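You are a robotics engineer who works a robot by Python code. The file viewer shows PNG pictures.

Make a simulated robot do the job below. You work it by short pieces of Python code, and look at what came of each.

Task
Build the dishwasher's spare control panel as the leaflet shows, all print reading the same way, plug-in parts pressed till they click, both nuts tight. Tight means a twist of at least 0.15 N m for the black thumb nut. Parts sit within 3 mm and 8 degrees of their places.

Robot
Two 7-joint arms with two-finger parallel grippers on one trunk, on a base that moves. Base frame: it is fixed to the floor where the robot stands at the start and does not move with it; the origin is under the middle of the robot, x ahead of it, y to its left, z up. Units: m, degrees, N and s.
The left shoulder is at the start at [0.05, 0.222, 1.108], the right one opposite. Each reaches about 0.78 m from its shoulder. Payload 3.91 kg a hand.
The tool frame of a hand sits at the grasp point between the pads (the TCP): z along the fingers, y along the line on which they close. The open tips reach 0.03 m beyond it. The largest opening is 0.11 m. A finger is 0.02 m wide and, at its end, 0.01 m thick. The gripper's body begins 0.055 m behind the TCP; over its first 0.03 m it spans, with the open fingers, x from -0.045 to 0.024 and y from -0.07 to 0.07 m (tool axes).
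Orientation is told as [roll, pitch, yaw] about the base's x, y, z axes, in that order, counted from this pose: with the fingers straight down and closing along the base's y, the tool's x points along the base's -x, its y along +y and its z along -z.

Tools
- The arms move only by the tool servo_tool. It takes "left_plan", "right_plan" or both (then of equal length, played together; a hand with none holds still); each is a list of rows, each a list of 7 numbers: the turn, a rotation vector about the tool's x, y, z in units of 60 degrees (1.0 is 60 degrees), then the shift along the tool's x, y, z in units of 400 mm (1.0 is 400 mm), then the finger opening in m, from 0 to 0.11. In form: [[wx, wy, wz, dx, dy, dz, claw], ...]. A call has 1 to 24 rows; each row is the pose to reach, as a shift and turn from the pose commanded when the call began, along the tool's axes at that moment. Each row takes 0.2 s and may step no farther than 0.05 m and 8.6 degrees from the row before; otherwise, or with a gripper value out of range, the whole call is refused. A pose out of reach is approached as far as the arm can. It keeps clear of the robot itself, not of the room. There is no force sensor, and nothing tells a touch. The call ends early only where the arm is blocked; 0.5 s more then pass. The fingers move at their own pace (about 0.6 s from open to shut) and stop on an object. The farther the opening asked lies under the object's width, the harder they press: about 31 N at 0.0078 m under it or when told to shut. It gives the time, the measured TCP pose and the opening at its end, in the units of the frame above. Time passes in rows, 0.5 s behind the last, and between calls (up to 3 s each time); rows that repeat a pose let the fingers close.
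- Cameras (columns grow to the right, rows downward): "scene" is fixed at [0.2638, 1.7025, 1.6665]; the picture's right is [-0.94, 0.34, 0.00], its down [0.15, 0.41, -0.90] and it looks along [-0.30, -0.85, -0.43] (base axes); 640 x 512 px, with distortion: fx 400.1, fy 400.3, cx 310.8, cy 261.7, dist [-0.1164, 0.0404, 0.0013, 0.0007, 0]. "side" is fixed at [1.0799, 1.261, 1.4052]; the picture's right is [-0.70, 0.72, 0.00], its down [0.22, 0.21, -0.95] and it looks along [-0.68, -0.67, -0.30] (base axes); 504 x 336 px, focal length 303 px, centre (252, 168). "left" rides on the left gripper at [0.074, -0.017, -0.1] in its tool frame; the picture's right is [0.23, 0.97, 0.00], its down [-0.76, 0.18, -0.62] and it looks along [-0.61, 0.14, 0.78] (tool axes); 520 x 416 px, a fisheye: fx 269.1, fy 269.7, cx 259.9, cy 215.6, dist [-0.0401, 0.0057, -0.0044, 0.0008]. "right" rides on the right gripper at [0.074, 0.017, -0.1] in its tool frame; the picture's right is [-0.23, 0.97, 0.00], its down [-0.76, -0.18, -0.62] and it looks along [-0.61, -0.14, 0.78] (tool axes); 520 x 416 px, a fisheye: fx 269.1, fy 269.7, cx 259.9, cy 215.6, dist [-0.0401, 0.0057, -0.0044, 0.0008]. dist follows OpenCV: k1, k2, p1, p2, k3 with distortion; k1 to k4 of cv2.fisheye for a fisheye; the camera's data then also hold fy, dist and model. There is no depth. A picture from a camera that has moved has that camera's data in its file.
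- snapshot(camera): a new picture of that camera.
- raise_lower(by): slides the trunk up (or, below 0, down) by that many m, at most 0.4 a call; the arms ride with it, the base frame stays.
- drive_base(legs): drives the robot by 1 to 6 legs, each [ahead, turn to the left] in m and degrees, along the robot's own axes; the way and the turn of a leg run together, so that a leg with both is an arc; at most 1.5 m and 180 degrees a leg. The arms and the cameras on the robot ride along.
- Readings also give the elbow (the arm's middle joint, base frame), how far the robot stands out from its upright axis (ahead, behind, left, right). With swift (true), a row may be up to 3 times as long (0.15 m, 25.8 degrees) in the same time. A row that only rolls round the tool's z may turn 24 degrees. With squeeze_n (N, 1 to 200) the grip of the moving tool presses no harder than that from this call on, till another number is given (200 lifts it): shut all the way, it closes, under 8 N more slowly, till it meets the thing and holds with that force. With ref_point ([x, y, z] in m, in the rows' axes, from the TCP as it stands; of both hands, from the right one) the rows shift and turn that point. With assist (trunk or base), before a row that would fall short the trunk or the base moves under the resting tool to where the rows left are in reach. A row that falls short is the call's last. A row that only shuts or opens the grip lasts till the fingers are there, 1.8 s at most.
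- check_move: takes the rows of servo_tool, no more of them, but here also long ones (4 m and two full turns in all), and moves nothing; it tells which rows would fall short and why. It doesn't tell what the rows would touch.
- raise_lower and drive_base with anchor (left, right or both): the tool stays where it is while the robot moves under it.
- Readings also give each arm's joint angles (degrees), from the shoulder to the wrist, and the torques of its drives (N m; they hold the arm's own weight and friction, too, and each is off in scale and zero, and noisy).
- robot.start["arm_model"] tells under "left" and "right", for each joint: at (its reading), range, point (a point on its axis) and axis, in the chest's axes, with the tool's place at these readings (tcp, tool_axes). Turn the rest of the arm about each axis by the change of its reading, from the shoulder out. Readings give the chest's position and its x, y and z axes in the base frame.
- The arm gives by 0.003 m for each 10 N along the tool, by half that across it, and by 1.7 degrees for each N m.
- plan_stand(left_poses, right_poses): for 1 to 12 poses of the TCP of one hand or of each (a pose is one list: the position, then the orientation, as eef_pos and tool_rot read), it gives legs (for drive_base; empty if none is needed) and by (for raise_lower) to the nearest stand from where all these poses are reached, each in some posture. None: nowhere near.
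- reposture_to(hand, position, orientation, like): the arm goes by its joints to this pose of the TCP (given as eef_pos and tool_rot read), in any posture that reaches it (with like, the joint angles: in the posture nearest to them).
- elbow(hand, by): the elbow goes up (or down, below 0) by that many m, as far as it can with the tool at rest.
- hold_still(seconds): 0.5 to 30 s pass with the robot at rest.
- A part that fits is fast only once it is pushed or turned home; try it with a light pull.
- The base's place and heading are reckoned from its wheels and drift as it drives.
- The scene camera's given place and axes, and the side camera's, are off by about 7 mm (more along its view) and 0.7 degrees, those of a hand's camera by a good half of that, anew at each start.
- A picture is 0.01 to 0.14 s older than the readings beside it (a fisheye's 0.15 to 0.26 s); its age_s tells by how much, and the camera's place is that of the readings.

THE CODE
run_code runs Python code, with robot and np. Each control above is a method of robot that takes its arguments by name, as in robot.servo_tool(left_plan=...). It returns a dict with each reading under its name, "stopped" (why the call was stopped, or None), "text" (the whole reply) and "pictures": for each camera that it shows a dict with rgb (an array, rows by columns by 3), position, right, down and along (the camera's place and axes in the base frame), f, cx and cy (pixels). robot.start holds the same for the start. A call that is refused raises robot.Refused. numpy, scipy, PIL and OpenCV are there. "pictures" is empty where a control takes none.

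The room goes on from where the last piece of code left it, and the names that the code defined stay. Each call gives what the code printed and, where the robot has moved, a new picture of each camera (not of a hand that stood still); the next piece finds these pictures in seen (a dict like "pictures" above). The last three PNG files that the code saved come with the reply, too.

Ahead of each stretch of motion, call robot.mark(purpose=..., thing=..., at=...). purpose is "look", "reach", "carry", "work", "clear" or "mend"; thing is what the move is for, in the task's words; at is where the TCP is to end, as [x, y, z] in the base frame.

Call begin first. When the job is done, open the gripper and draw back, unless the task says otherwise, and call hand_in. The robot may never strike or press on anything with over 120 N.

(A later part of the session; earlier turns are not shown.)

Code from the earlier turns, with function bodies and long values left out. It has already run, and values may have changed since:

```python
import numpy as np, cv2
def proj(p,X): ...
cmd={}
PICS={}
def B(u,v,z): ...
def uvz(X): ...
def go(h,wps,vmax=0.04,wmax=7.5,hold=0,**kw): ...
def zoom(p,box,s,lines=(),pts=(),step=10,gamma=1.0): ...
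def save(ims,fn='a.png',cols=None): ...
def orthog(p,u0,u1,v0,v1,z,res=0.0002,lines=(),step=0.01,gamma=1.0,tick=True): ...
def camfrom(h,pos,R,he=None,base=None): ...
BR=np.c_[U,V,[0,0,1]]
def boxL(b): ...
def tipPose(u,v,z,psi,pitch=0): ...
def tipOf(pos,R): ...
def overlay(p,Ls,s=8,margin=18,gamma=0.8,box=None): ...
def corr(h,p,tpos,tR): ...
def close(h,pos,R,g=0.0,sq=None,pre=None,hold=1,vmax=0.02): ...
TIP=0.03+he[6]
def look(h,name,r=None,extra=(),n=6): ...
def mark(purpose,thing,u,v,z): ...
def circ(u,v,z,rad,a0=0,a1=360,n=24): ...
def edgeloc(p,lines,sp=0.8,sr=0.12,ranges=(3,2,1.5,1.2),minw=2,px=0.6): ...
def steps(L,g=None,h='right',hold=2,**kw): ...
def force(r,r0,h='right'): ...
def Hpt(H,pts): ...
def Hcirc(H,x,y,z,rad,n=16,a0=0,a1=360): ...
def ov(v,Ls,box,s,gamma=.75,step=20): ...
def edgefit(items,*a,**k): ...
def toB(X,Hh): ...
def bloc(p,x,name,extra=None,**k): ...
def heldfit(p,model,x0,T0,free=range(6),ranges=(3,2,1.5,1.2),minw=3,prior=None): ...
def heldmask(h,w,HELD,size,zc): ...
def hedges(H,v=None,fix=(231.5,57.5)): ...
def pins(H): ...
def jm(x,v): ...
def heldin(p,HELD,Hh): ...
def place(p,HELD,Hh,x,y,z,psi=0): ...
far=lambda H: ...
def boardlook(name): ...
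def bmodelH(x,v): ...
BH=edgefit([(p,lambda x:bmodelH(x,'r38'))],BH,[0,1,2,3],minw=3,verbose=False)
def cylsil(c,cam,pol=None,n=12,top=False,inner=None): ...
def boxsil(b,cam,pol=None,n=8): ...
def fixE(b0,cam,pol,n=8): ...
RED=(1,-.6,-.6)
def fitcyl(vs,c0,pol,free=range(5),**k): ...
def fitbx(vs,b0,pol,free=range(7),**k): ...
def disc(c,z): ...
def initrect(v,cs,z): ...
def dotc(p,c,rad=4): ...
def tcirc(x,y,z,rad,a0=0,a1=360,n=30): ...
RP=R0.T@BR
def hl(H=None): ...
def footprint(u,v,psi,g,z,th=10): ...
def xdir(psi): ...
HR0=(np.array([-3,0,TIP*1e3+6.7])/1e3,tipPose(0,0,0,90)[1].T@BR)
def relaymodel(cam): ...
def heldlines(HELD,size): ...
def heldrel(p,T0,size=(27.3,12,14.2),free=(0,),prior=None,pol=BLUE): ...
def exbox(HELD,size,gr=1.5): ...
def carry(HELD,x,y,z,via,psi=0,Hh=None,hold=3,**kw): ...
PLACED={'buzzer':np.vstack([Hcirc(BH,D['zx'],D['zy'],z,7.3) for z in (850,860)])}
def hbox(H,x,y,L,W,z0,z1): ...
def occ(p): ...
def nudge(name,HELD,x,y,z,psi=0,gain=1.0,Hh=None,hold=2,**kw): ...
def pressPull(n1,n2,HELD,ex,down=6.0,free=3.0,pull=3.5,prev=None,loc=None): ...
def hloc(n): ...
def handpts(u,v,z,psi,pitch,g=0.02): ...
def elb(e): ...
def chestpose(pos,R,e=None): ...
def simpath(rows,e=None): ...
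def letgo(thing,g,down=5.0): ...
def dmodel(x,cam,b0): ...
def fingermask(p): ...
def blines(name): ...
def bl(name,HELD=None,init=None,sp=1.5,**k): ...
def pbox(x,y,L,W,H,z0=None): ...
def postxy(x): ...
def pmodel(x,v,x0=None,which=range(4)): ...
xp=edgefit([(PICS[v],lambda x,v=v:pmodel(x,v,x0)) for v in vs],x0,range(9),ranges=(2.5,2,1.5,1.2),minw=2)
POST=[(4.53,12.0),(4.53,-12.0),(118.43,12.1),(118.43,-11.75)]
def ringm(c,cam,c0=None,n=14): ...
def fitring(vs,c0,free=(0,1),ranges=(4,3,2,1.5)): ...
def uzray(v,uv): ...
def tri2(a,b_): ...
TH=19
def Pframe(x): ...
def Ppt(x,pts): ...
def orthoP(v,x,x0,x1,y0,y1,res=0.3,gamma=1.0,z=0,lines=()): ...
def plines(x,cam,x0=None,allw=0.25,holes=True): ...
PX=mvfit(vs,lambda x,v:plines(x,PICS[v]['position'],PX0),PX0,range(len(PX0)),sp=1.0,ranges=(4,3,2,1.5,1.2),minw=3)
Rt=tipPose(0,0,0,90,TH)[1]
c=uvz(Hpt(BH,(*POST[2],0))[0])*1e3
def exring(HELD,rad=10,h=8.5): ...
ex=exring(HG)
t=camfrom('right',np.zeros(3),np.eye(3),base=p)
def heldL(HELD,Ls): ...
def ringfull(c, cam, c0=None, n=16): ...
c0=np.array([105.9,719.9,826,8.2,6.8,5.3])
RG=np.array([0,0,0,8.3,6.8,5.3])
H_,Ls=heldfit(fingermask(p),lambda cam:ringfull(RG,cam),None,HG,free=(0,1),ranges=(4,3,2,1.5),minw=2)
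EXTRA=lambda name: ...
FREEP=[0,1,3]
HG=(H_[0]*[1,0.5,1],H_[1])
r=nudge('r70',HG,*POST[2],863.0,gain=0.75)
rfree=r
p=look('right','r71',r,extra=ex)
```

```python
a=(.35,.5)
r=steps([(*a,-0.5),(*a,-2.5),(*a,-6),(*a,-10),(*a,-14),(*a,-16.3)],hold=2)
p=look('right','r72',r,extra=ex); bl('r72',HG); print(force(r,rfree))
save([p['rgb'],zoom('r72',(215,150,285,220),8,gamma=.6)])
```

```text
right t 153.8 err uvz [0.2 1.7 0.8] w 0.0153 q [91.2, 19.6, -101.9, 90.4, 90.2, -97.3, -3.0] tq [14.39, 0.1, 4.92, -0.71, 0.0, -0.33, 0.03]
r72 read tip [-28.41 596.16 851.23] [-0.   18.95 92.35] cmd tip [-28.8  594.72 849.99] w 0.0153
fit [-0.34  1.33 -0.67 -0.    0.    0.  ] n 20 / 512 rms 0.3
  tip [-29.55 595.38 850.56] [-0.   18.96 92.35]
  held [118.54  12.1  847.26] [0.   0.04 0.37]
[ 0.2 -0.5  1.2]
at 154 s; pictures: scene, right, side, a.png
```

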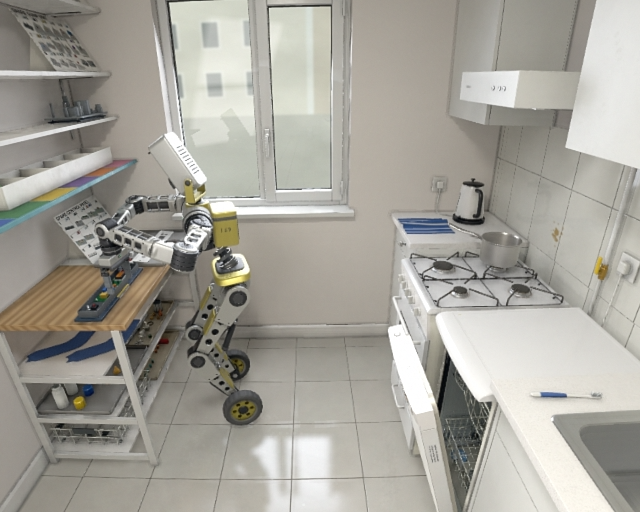

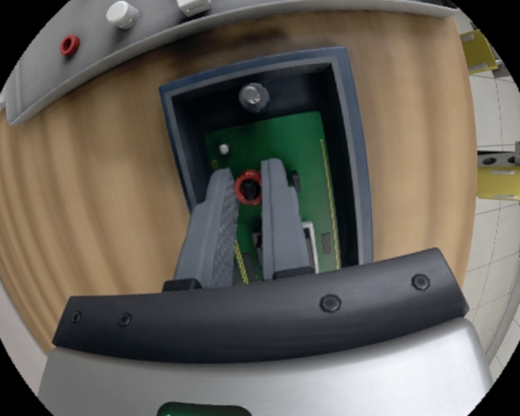

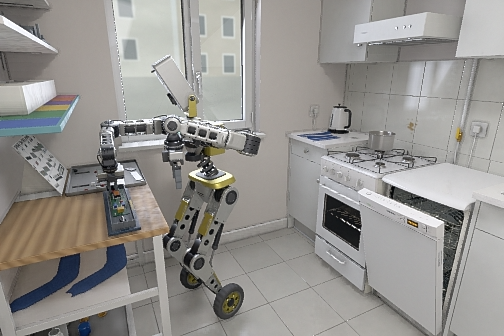

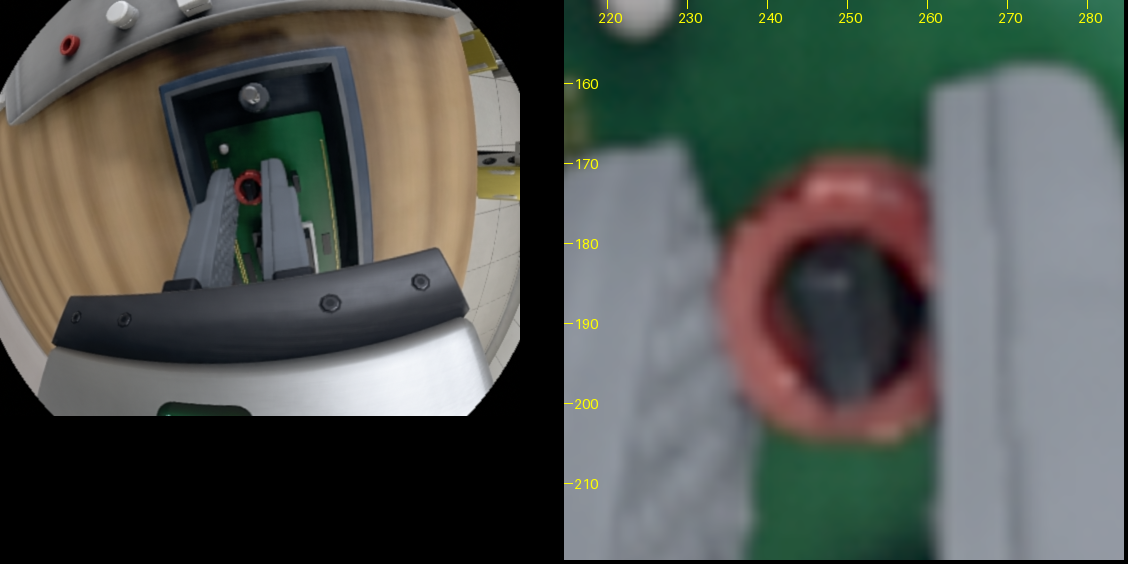

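```python
save([zoom(v,(0,0,520,300),1.8,step=50) for v in ('r1','r2','r3','r25')],cols=2)
```

```text
at 154 s; pictures: a.png
```

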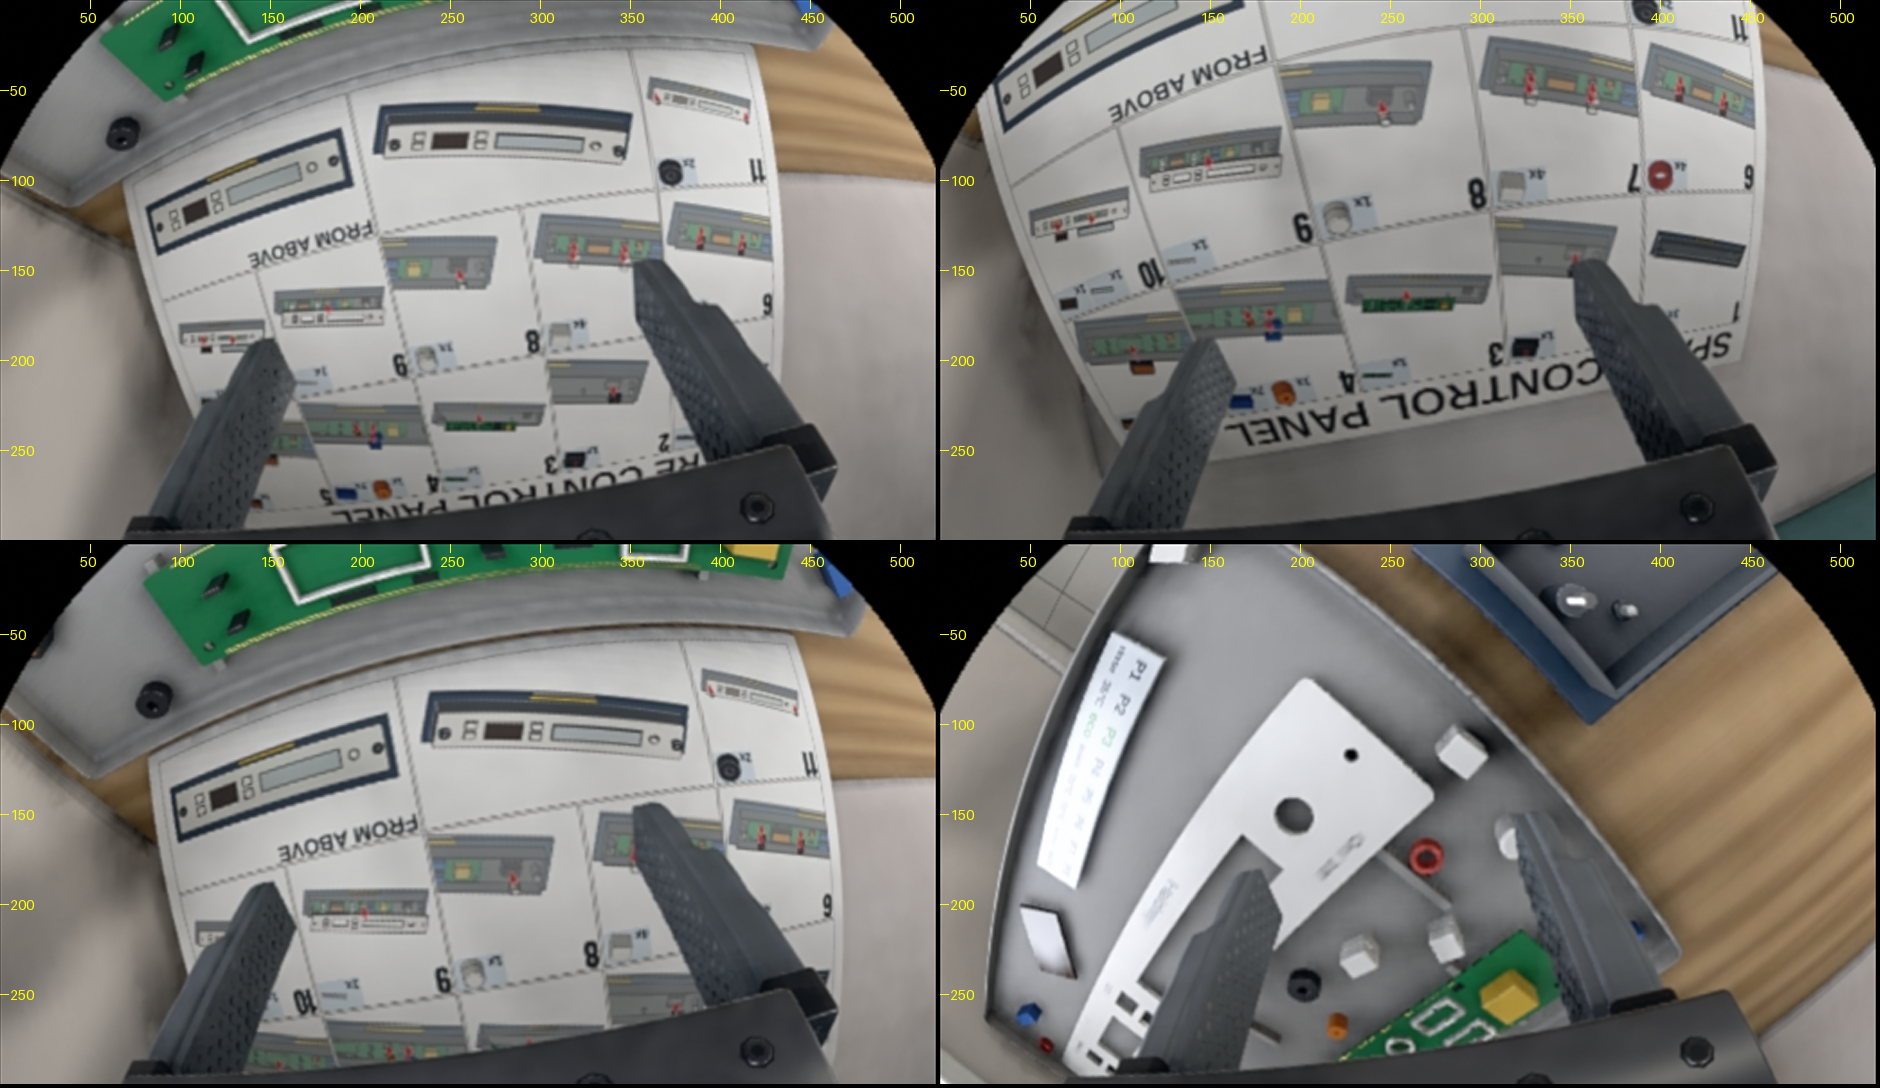

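```python
for v in ('r25','r26'):
    q=PICS[v]; edgeloc(q,plines(PX,q['position']),sp=1.5,minw=3)
for v in ('r25','r39','r40'): fitring([v],[146.2,643.5,826,8.3,6.8])
cB=fitring(['r25','r39','r40'],[146.2,643.5,826,8.3,6.8])
fp=footprint(cB[0]-3,cB[1]+1.5,90,22,834)
save([orthog(v,.07,.25,.59,.73,.834,res=.0003,gamma=.8,lines=fp) for v in ('r25','r39','r40')])
```

```text
fit [-0.17 -1.97  0.47 -0.01  0.    0.11] n 200 / 376 rms 0.12
  tip [122.54 596.64 925.44] [  0.08  -0.04 -32.26]
fit [-1.59  1.37  0.21  0.01  0.02 -0.04] n 14 / 231 rms 0.09
  tip [244.55 747.43 908.07] [-0.25  0.15 -5.45]
fit [147.21 643.5  826.     8.3    6.8 ] n 23 / 28 rms 0.35
fit [145.29 642.83 826.     8.3    6.8 ] n 20 / 28 rms 0.27
fit [143.83 642.95 826.     8.3    6.8 ] n 20 / 28 rms 0.29
fit [145.31 642.77 826.     8.3    6.8 ] n 57 / 84 rms 0.4
at 154 s; pictures: a.png
```

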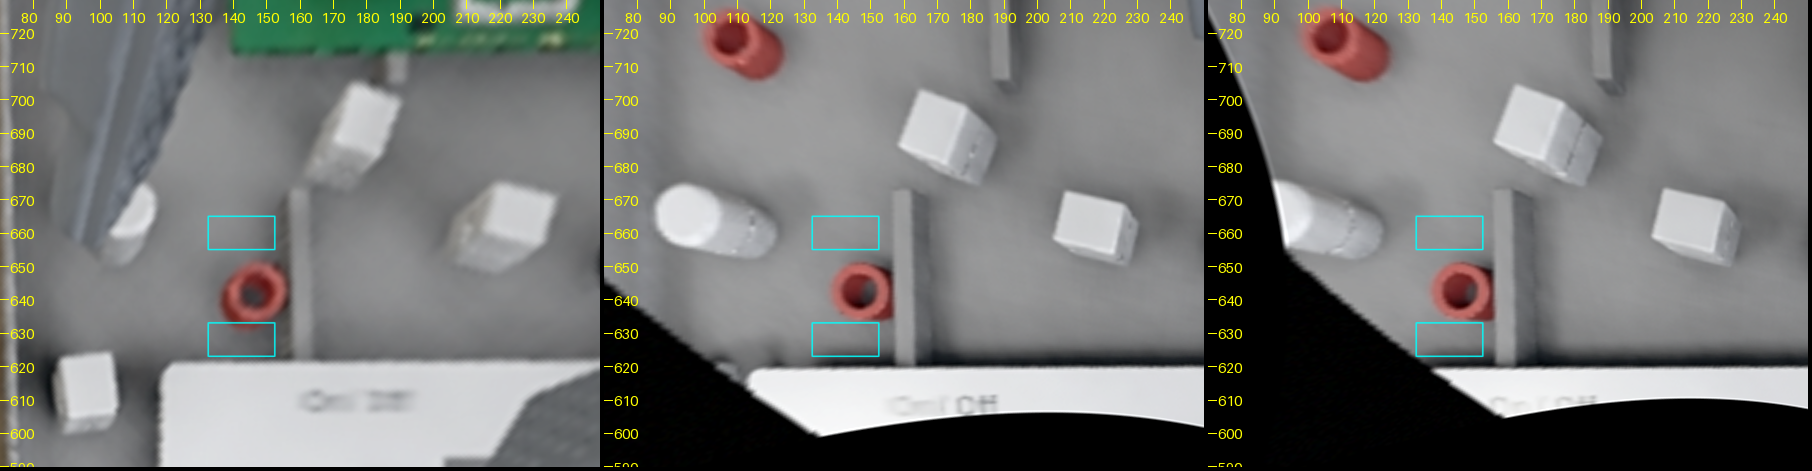

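```python
def setdown(thing,g,down=2.0):
    t0=tipOf(*cmd['right'])
    steps([(0,0,-down)],hold=1)
    mark('clear',thing,t0[0],t0[1],t0[2]+35)
    steps([(0,0,down*0.6)],g=g,hold=1,squeeze_n=200)
    return tipOf(*cmd['right'])
t0=setdown('red ring',0.0205)
PLACED['ring2']=np.vstack([Hcirc(BH,*POST[2],z,9) for z in (847,855)])
mark('reach','red ring',143.8,642.8,828)
wps=[(*tipPose(t0[0]-4,t0[1],880,92,TH),.021),(*tipPose(t0[0]+5,t0[1]+5,903,92,TH-3),.021),(*tipPose(110,632,900,90,3),.021),(*tipPose(143.8,642.8,875,90,0),.021),(*tipPose(143.8,642.8,852,90,0),.021)]
r=go('right',wps,hold=3)
p=look('right','r73',r)
cr=fitring(['r73'],[146.3,642.8,826,8.3,6.8])
save([p['rgb'],overlay('r73',ringm(cr,p['position']),s=7,margin=30)])
```

```text
right t 154.3 err uvz [ 1.  -0.   1.9] w 0.0153 q [91.0, 19.5, -102.0, 90.4, 90.0, -97.2, -3.0] tq [13.49, -0.63, 4.46, -1.21, -0.08, -0.17, 0.01]
right t 155.1 err uvz [ 0.9 -0.1  0.7] w 0.0202 q [91.0, 19.5, -102.0, 90.5, 90.0, -97.2, -2.9] tq [13.97, 0.27, 5.09, -0.92, 0.06, -0.29, -0.01]
right t 157.4 err uvz [1.  0.5 1.9] w 0.0202 q [91.0, 62.9, -98.6, 107.8, 87.9, -82.5, -26.6] tq [10.66, 0.05, 5.0, -0.12, -0.08, -0.01, 0.06]
r73 read tip [144.33 643.77 853.27] [-0.12  0.07 90.2 ] cmd tip [143.8 642.8 852. ] w 0.0202
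fit [144.53 643.05 826.     8.3    6.8 ] n 17 / 28 rms 0.29
at 157 s; pictures: scene, right, side, a.png
```

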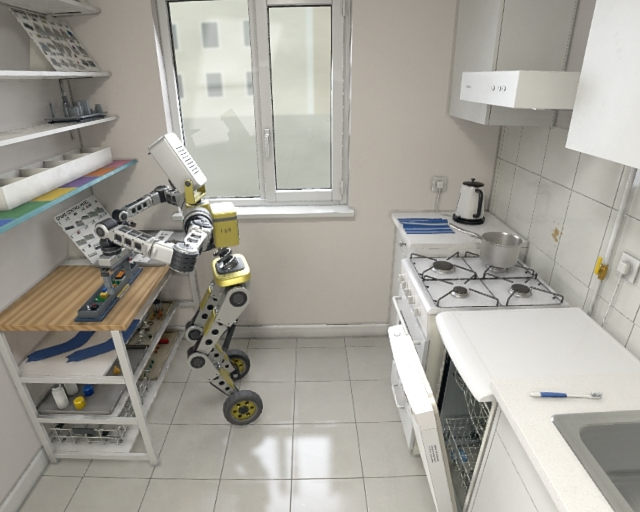

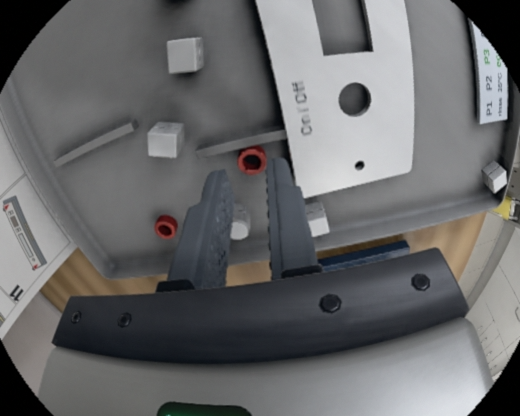

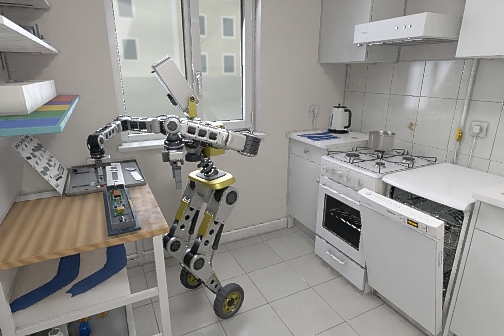

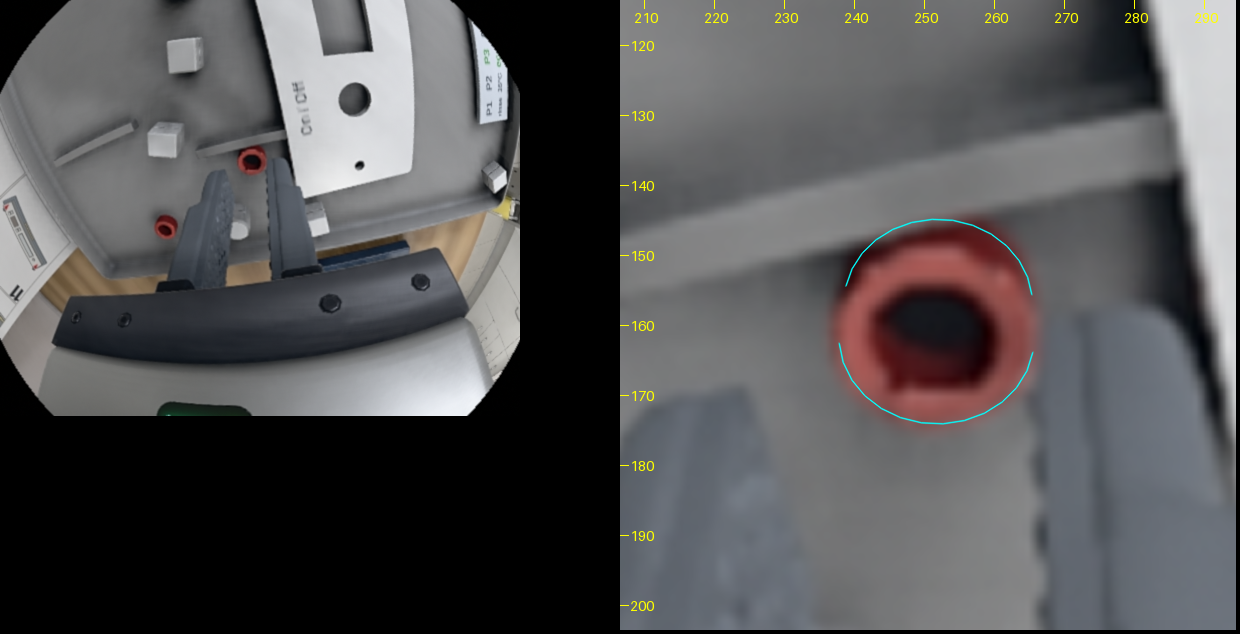

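```python
def pl(name,sp=1.5,**k):
    q=PICS[name]; edgeloc(q,plines(PX,q['position']),sp=sp,minw=3,**k)
pl('r73')
cr=fitring(['r73'],[145.5,642.8,826,8.3,6.8]); 
c2=fitring(['r73','r25','r39'],cr,free=(0,1,3,4))
pos,R=corr('right',p,*tipPose(c2[0]-2.5,c2[1]+0.3,828.0,90))
r=close('right',pos,R,g=0.0,pre=0.021,hold=2,vmax=0.012)
p=look('right','r74',r); pl('r74')
t=camfrom('right',np.zeros(3),np.eye(3),base=p)
zt=tipOf(*p['pose'])[2]
HG=(np.array([.0025,0,TIP+(zt-826)/1e3]),HR0[1])
H_,Ls=heldfit(fingermask(p),lambda cam:ringm(np.array([0,0,0,c2[3],c2[4]]),cam),None,HG,free=(0,1),ranges=(4,3,2,1.5),minw=2); print((H_[0]*1e3).round(2))
save([p['rgb'],zoom(p,(220,145,280,205),10,Ls,gamma=.7)])
```

```text
fit [-0.73 -1.58  0.01 -0.03  0.01 -0.01] n 72 / 319 rms 0.12
  tip [146.08 643.62 853.28] [-0.13  0.1  90.19]
fit [143.59 643.54 826.     8.3    6.8 ] n 13 / 28 rms 0.33
fit [146.48 643.89 826.     5.9   11.11] n 68 / 84 rms 0.37
right t 159.4 err uvz [ 0.5 -0.6  2. ] w 0.0157 q [87.9, 61.9, -99.6, 106.5, 86.1, -79.7, -26.1] tq [10.85, 0.32, 5.11, -0.23, -0.05, -0.01, 0.0]
r74 read tip [142.4  643.12 828.81] [ 0.38  0.18 89.69] cmd tip [141.7  643.36 826.72] w 0.0157
fit [-0.77 -2.24 -0.88 -0.04  0.    0.01] n 69 / 319 rms 0.14
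  tip [144.78 643.17 827.94] [ 0.37  0.21 89.69]
fit [-1.72  1.1   0.    0.    0.    0.  ] n 21 / 28 rms 0.38
[ 0.78 -1.1  29.96]
at 159 s; pictures: scene, right, side, a.png
```

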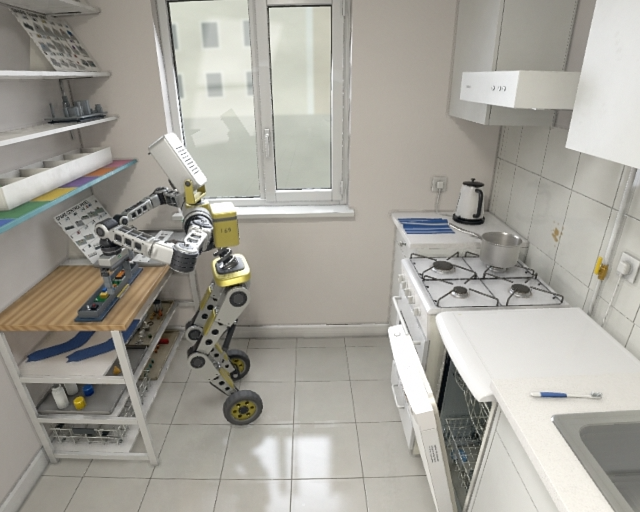

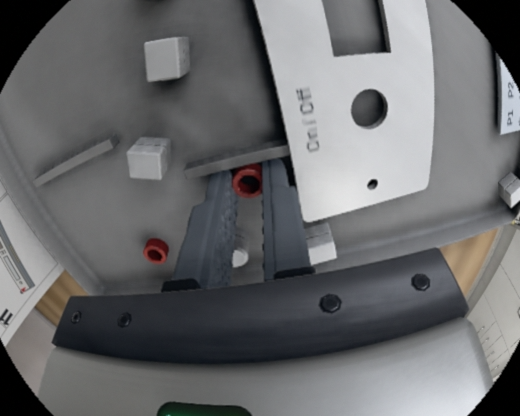

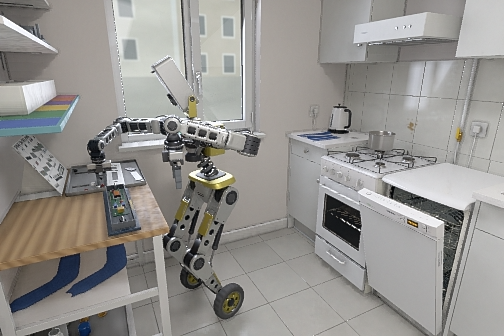

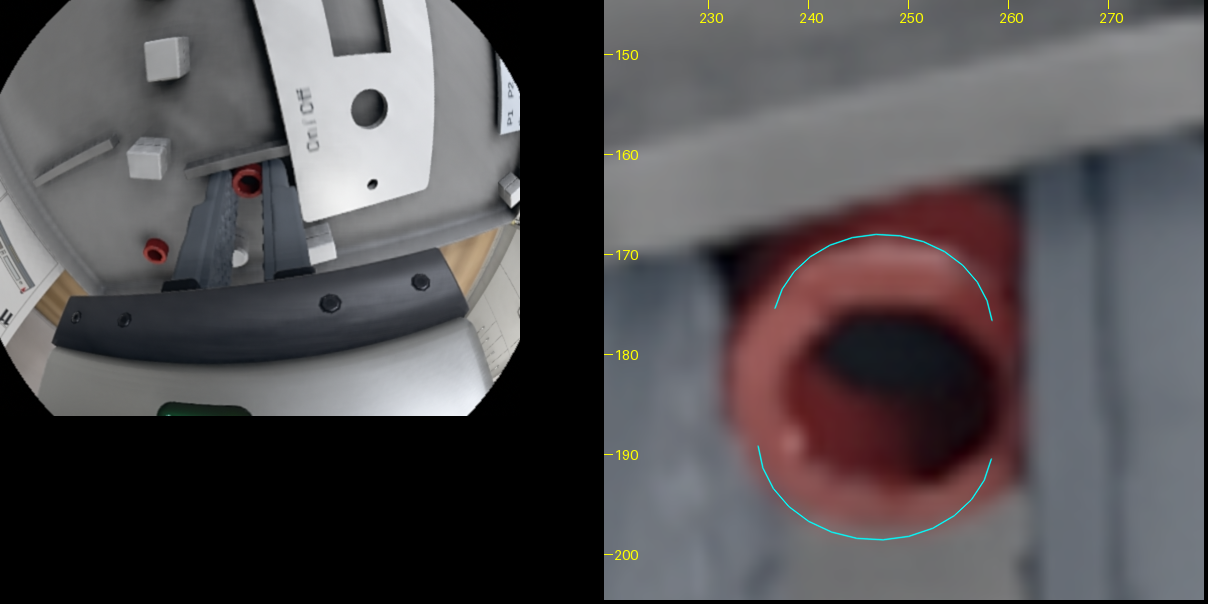

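```python
def ringtop(c,cam,c0=None,n=16,base=True):
    c0=c if c0 is None else c0
    cc=uvz(cam)*1e3; a0=np.degrees(np.arctan2(cc[1]-c0[1],cc[0]-c0[0])); u,v,z0,ro,h,ri=c[:6]; po=np.array(RED)
    out=[(circ(u,v,z0+h,ro,a0+95,a0+265,n),-po),(circ(u,v,z0+h,ri,0,360,2*n),np.array([1.,0,0]))]
    if base: out.append((circ(u,v,z0,ro,a0-80,a0+80,n),-po))
    return out
c0=np.array([106.5,719.9,826,8.4,9,5.3])
for vs in (['r47'],['r48'],['r73'],['r74'],['r73','r74','r39','r40']):
    cC=edgefit([(PICS[v],lambda c,v=v:ringtop(c,PICS[v]['position'],c0)) for v in vs],c0,[0,1,3,4,5],minw=2,ranges=(4,3,2,1.5,1.2))
save([overlay(v,ringtop(cC,PICS[v]['position']),s=10,margin=6) for v in ('r73','r74','r39')])
```

```text
fit [105.48 720.05 826.     8.5    2.36   5.92] n 64 / 64 rms 0.19
fit [104.98 720.95 826.     8.75   1.39   5.98] n 64 / 64 rms 0.21
fit [108.81 718.57 826.     8.75   8.01   5.5 ] n 56 / 64 rms 0.15
fit [109.28 718.51 826.     8.5    8.47   5.54] n 64 / 64 rms 0.18
fit [109.2  718.23 826.     8.31   8.9    5.45] n 235 / 256 rms 0.3
at 159 s; pictures: a.png
```

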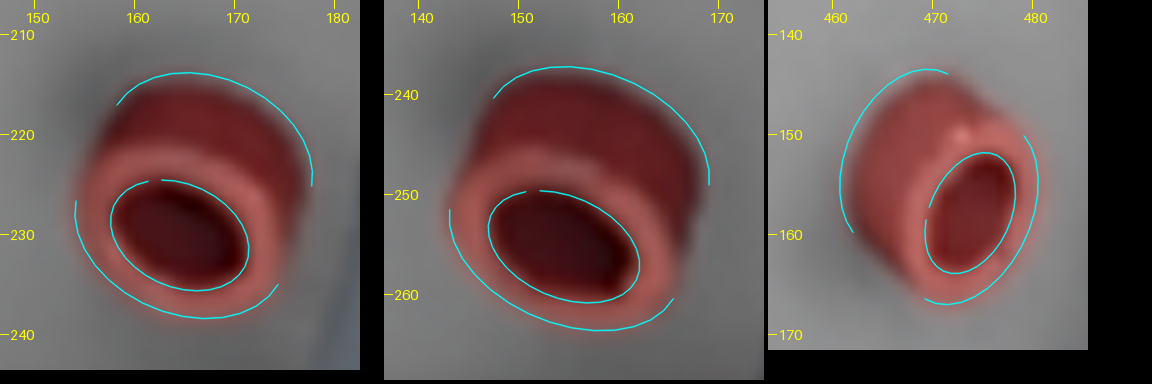

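```python
RG=np.array([0,0,0,8.45,8.7,5.5])
def heldring(p,H0,base=True):
    H_,Ls=heldfit(fingermask(p),lambda cam:ringtop(RG,cam,base=base),None,H0,free=(0,1),ranges=(4,3,2,1.5),minw=2); print('in hand',(H_[0]*1e3).round(2)); return (H_[0]*[1,.5,1],H_[1]),Ls
HG,Ls=heldring(p,HG,base=False); im0=zoom(p,(220,145,280,205),8,Ls,gamma=.7)
c=uvz(Hpt(BH,(*POST[0],0))[0])*1e3
mark('carry','red ring',c[0],c[1],849)
r=carry(HG,*POST[0],866.5,[(142,643.5,865,90),(110,636,903,90),(-110,595,903,92)])
ex=exring(HG,h=10); FREEP=[1,3]
p=look('right','r75',r,extra=ex); rfree=r; HG,Ls=heldring(p,HG); bl('r75',HG)
save([im0,zoom(p,(220,145,280,205),8,Ls+[proj(p,L) for L in boxL(pbox(*POST[0],8,3,15))],gamma=.7),p['rgb']])
```

```text
fit [-0.51  0.07  0.    0.    0.    0.  ] n 36 / 48 rms 0.33
in hand [ 1.99 -0.07 29.96]
right t 162.3 err uvz [-2.6  1.8  0.4] w 0.0157 q [92.0, 10.3, -96.3, 79.9, 93.0, -84.4, -4.2] tq [14.5, 0.42, 5.2, -0.8, -0.03, -0.02, -0.02]
r75 read tip [-151.4   592.67  868.96] [-0.   -0.04 92.18] cmd tip [-148.99  591.27  868.44] w 0.0157
fit [-0.06 -0.09  0.    0.    0.    0.  ] n 45 / 64 rms 0.3
in hand [ 1.93  0.06 29.96]
fit [0.79 0.75 1.78 0.   0.01 0.12] n 107 / 482 rms 0.33
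  tip [-152.37  593.15  870.74] [ 0.01 -0.03 92.3 ]
  held [  1.16  13.95 868.8 ] [-0.01  0.03  0.32]
at 162 s; pictures: scene, right, side, a.png
```

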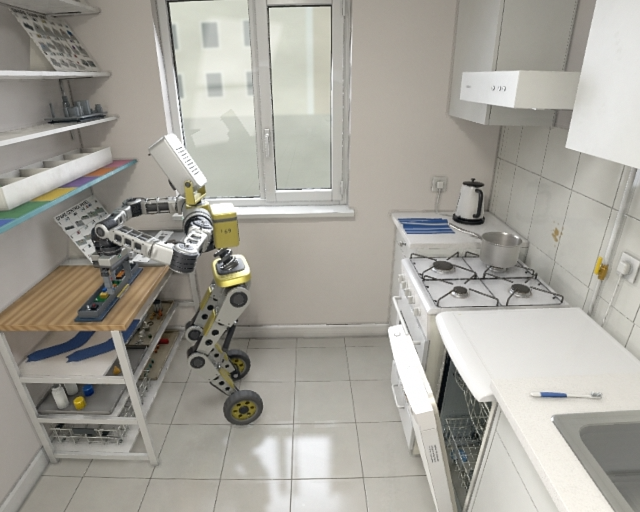

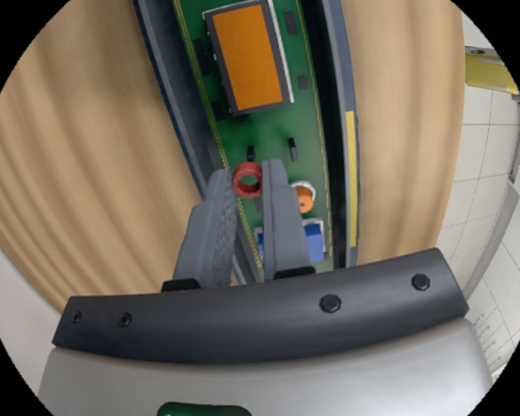

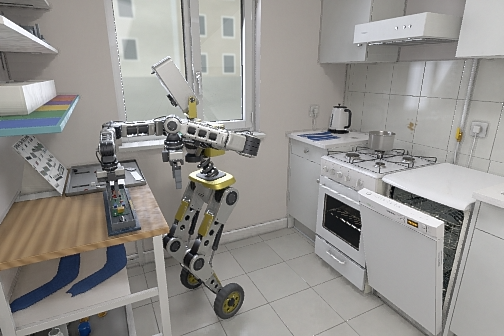

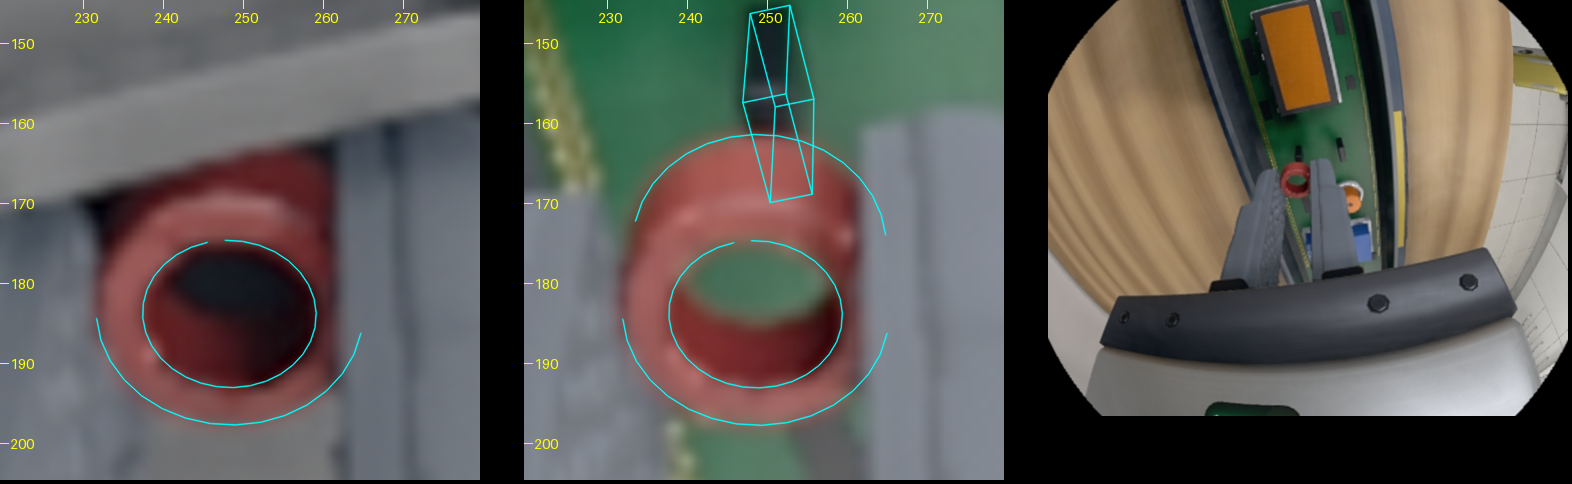

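```python
r=nudge('r75',HG,*POST[0],863.2,gain=0.72); rfree=r
p=look('right','r76',r,extra=ex); bl('r76',HG)
save([ov('r76',boxL(pbox(*POST[0],8,3,15)),(225,145,275,205),10),zoom('r76',(225,145,275,205),10,gamma=.6)])
```

```text
right t 163.2 err uvz [-1.   1.4  1.5] w 0.0157 q [91.5, 11.0, -96.6, 81.1, 92.5, -83.9, -3.2] tq [15.07, -0.29, 5.27, -0.98, -0.02, -0.01, -0.02]
r76 read tip [-147.79  591.27  864.84] [ 0.02 -0.02 91.65] cmd tip [-146.52  589.96  862.83] w 0.0157
fit [ 0.62  0.04 -0.65  0.01 -0.02  0.15] n 101 / 482 rms 0.3
  tip [-148.04  591.84  864.19] [ 0.   -0.04 91.79]
  held [  5.44  12.47 862.25] [-0.    0.04 -0.19]
at 163 s; pictures: scene, right, side, a.png
```

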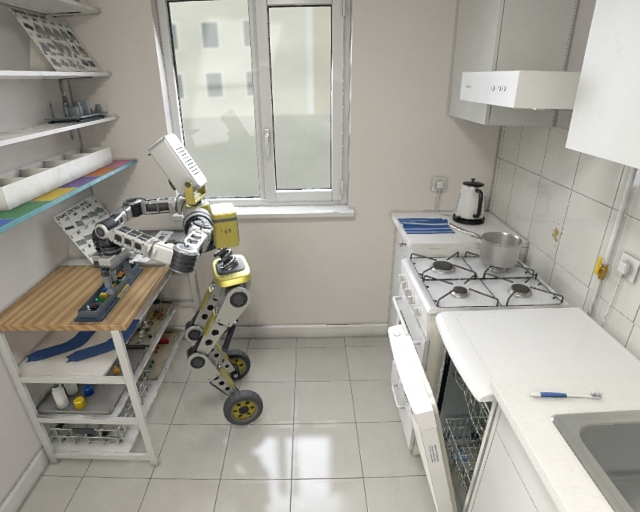

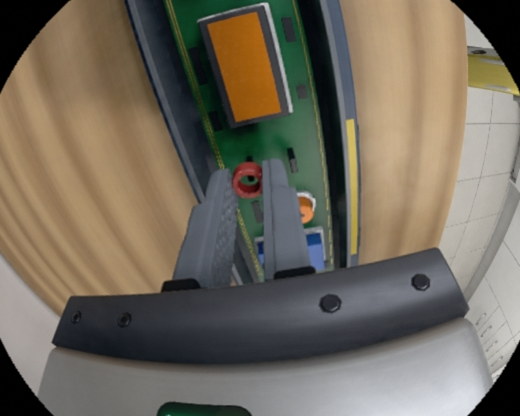

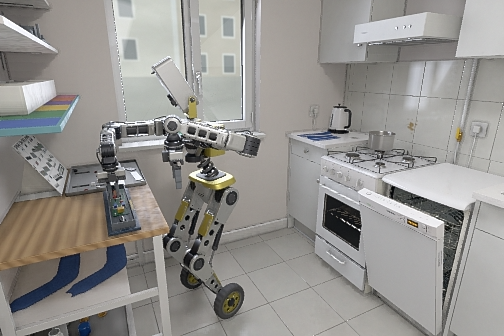

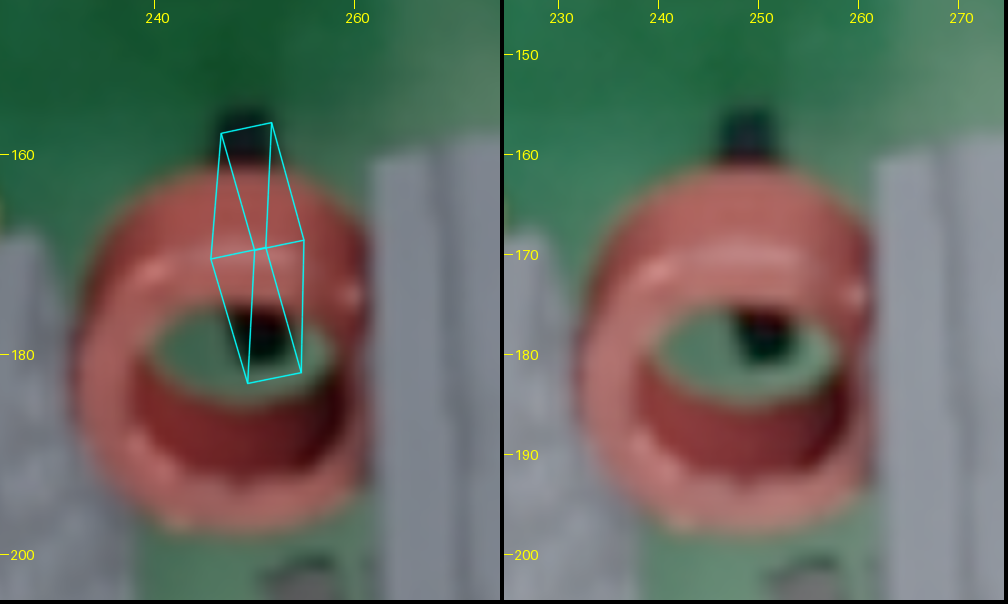

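```python
a=(0,-.4)
r=steps([(*a,-0.5),(*a,-2.5),(*a,-6),(*a,-10),(*a,-14),(*a,-16.5)],hold=2)
p=look('right','r77',r,extra=ex); bl('r77',HG); print(force(r,rfree)); hloc('r77')
save([ov('r77',blines('r77'),(170,0,370,270),3),zoom('r77',(215,150,285,220),8,gamma=.6)])
```

```text
right t 164.9 err uvz [-0.3  1.2  0.6] w 0.0157 q [89.7, 10.8, -97.5, 80.9, 91.0, -82.5, -3.1] tq [14.27, -0.47, 4.8, -0.81, -0.01, -0.03, -0.02]
r77 read tip [-147.45  590.63  847.74] [-0.1  -0.05 91.8 ] cmd tip [-146.52  589.56  846.33] w 0.0157
fit [ 0.41  0.64  0.63  0.01 -0.01  0.1 ] n 77 / 482 rms 0.3
  tip [-148.19  590.8   848.37] [-0.11 -0.06 91.9 ]
  held [  5.25  11.45 846.43] [ 0.11  0.06 -0.09]
[-0.  -0.3 -1.7]
fit [-0.18 -0.22  0.53  0.    0.    0.  ] n 55 / 136 rms 0.23
  tip [-147.18  590.54  848.27] [-0.1  -0.05 91.8 ]
at 165 s; pictures: scene, right, side, a.png
```

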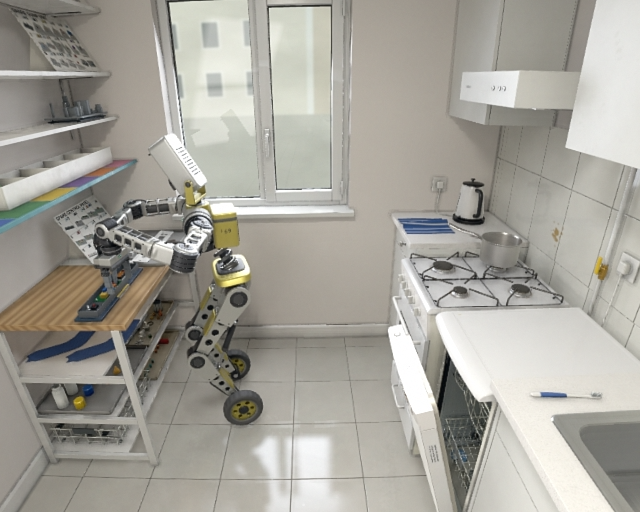

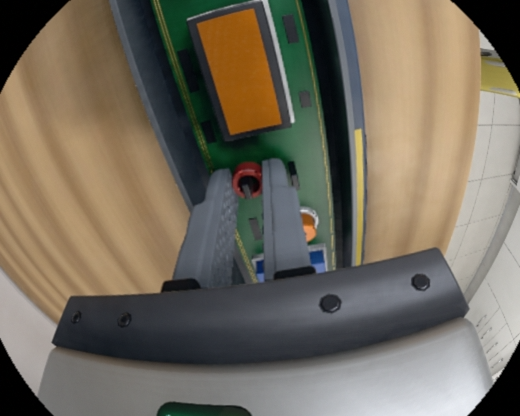

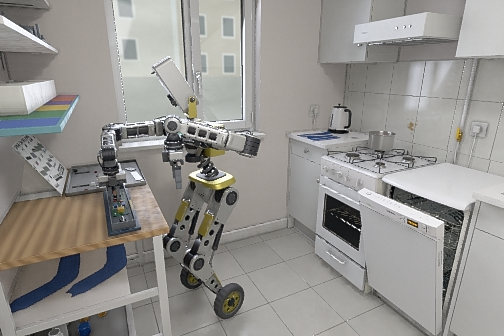

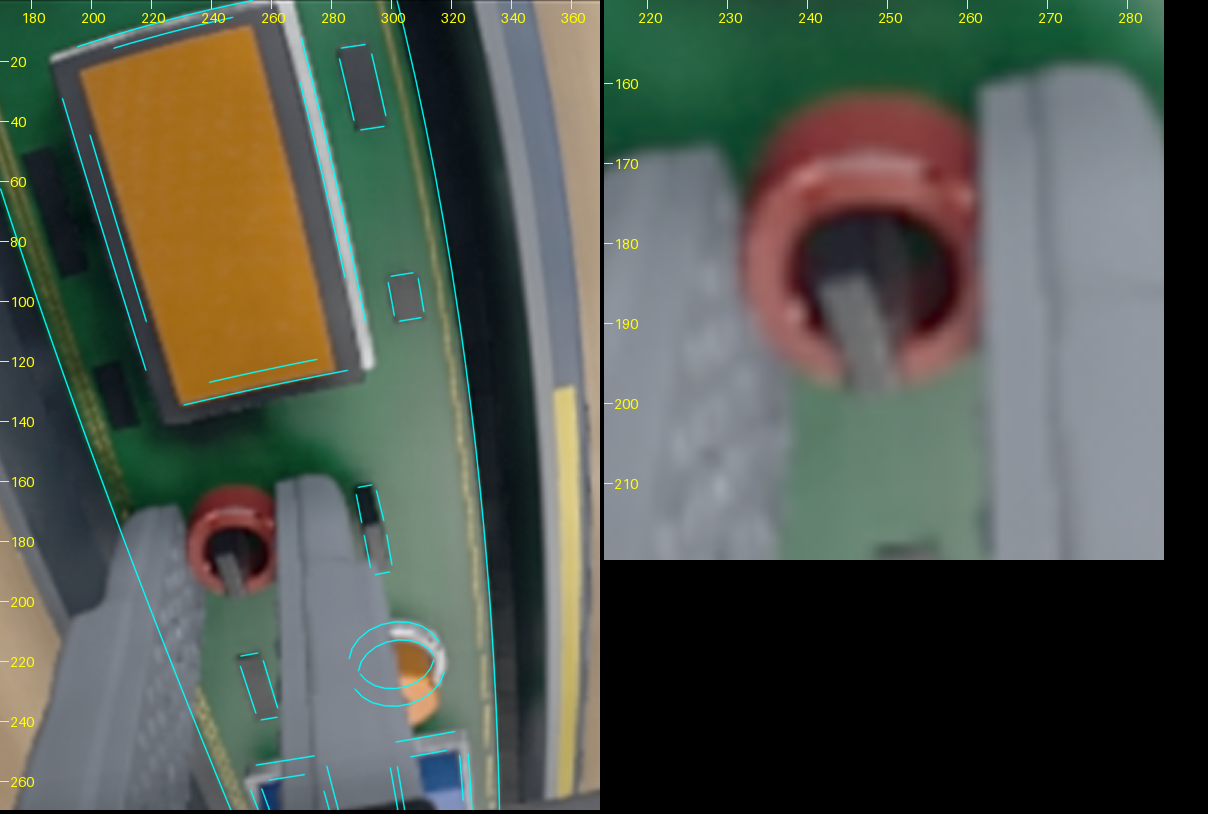

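```python
t0=setdown('red ring',0.0205,down=1.5)
PLACED['ring0']=np.vstack([Hcirc(BH,*POST[0],z,9) for z in (847,856)])
mark('reach','red ring',109,718.4,828.5)
wps=[(*tipPose(t0[0],t0[1],882,92),.021),(*tipPose(t0[0]+20,t0[1]+12,905,85),.022),(*tipPose(80,705,900,10),.024),(*tipPose(109,718.4,875,0),.024),(*tipPose(109,718.4,853,0),.024)]
r=go('right',wps,hold=3)
p=look('right','r78',r); pl('r78')
def fitring(vs,c0,free=(0,1),ranges=(4,3,2,1.5),base=True):
    c0=np.r_[c0[:2],826,RG[3:]]; return edgefit([(PICS[v],lambda c,v=v:ringtop(c,PICS[v]['position'],c0,base=base)) for v in vs],c0,list(free),minw=2,ranges=ranges)
cr=fitring(['r78'],[109,718.4])
save([p['rgb'],overlay('r78',ringtop(cr,p['position']),s=7,margin=30)])
```

```text
right t 165.6 err uvz [-0.3  1.   2.1] w 0.0157 q [89.7, 10.8, -97.5, 81.0, 90.8, -82.5, -2.9] tq [12.89, -0.35, 4.1, 0.06, 0.27, 0.14, 0.02]
right t 166.3 err uvz [-0.6  0.3  0.4] w 0.0199 q [89.7, 11.0, -97.5, 81.3, 90.7, -82.4, -2.8] tq [14.54, -0.23, 5.23, -0.54, 0.02, -0.04, 0.05]
right t 170.0 err uvz [-1.2 -1.3 -1.4] w 0.0241 q [91.4, 48.8, -99.1, 85.7, 91.5, -82.4, 55.1] tq [14.2, -0.02, 5.48, -0.7, 0.0, -0.03, -0.02]
r78 read tip [108.02 716.69 852.03] [-0.39  0.23  0.25] cmd tip [109.  718.4 853. ] w 0.0241
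fit [-0.43  0.19  0.17  0.    0.   -0.  ] n 1 / 231 rms 0.06
  tip [107.99 716.22 852.21] [-0.39  0.24  0.24]
fit [106.5  718.29 826.     8.45   8.7    5.5 ] n 58 / 64 rms 0.23
at 170 s; pictures: scene, right, side, a.png
```

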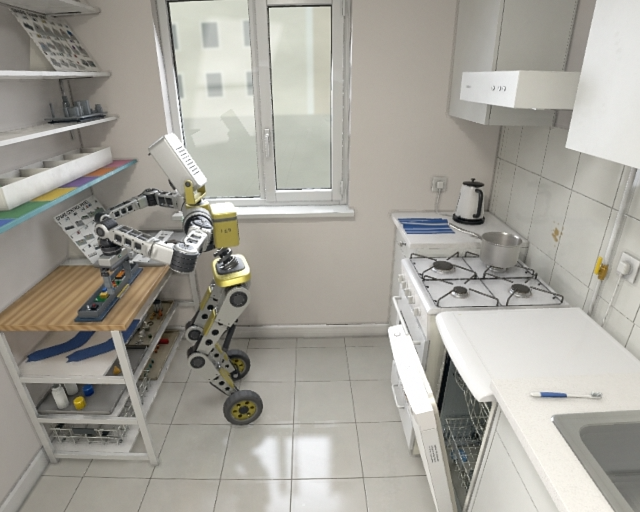

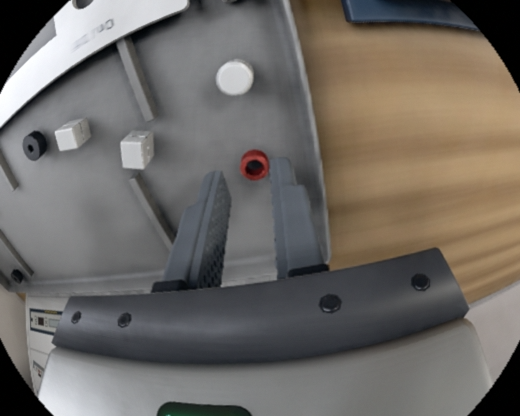

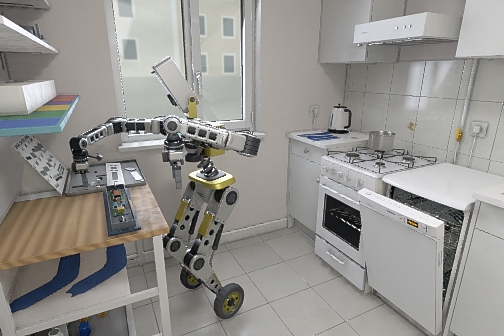

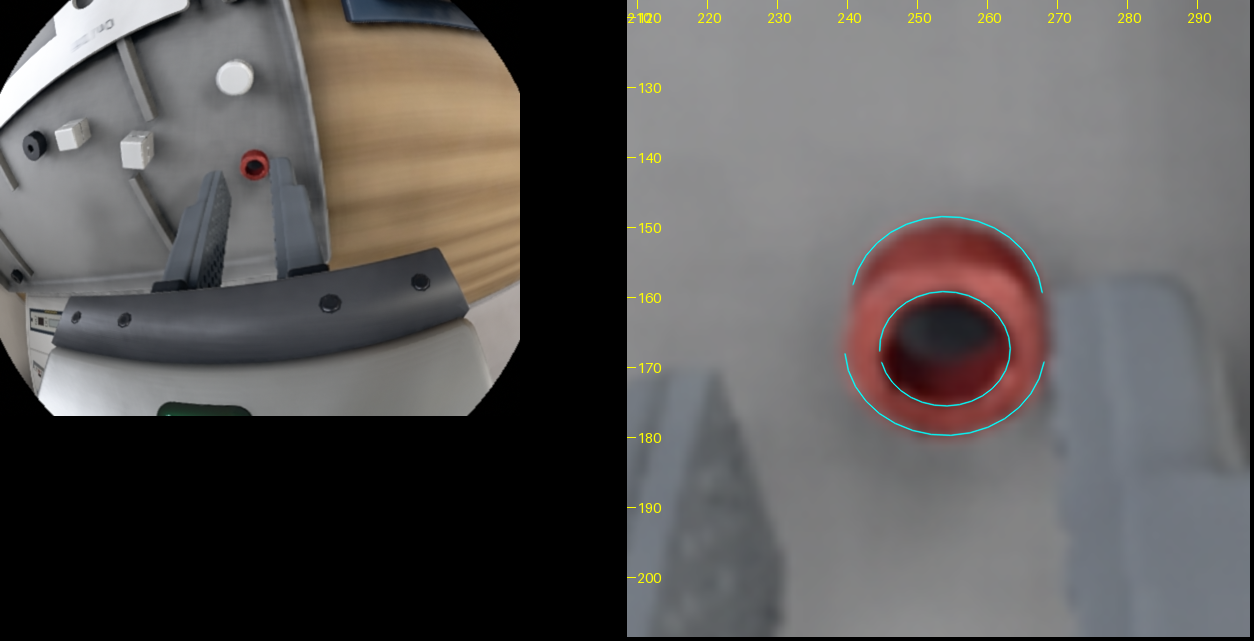

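```python
pos,R=corr('right',p,*tipPose(cr[0],cr[1],828.8,0))
r=close('right',pos,R,g=0.0,pre=0.024,hold=2,vmax=0.012)
p=look('right','r79',r)
t=camfrom('right',np.zeros(3),np.eye(3),base=p)
zt=tipOf(*p['pose'])[2]
assert 0.0145<p['w']<0.0175
HG,Ls=heldring(p,(np.array([0,0,TIP+(zt-826)/1e3]),RP)); im0=zoom(p,(220,145,280,205),8,Ls,gamma=.7)
c=uvz(Hpt(BH,(*POST[1],0))[0])*1e3
mark('carry','red ring',c[0],c[1],849.5)
r=carry(HG,*POST[1],866.5,[(106,717,868,0),(75,695,903,0),(-115,585,903,2)])
ex=exring(HG,h=10); FREEP=[3]
p=look('right','r80',r,extra=ex); rfree=r; HG,Ls=heldring(p,HG); bl('r80',HG)
save([im0,zoom(p,(220,145,280,205),8,Ls+[proj(p,L) for L in boxL(pbox(*POST[1],8,3,15))],gamma=.7),ov('r80',blines('r80'),(40,90,440,270),2)])
```

```text
right t 172.0 err uvz [ 0.8 -0.9  0.3] w 0.015 q [88.7, 48.6, -99.4, 84.8, 90.0, -79.3, 55.2] tq [13.91, -0.15, 5.21, -0.64, -0.03, 0.02, -0.02]
r79 read tip [108.21 720.06 830.47] [ 0.16 -0.22 -0.25] cmd tip [107.5  720.48 829.6 ] w 0.015
fit [0.25 0.53 0.   0.   0.   0.  ] n 32 / 64 rms 0.21
in hand [-0.53 -0.25 32.49]
right t 174.9 err uvz [-1.1 -0.6  0. ] w 0.015 q [92.6, 11.1, -97.0, 86.0, 93.4, -84.0, 91.2] tq [14.7, 0.59, 5.34, -1.17, 0.0, -0.02, -0.02]
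r80 read tip [-146.59  566.45  870.95] [-0.36  0.33  1.97] cmd tip [-146.28  566.85  870.97] w 0.015
fit [0.44 0.42 0.   0.   0.   0.  ] n 28 / 64 rms 0.33
in hand [-0.95 -0.57 32.49]
fit [ 0.99  0.57  0.56 -0.1   0.02  0.12] n 210 / 422 rms 0.26
  tip [-147.42  567.2   871.51] [-0.46  0.32  2.09]
  held [  3.6  -11.22 867.04] [-0.32 -0.46  0.11]
at 175 s; pictures: scene, right, side
```

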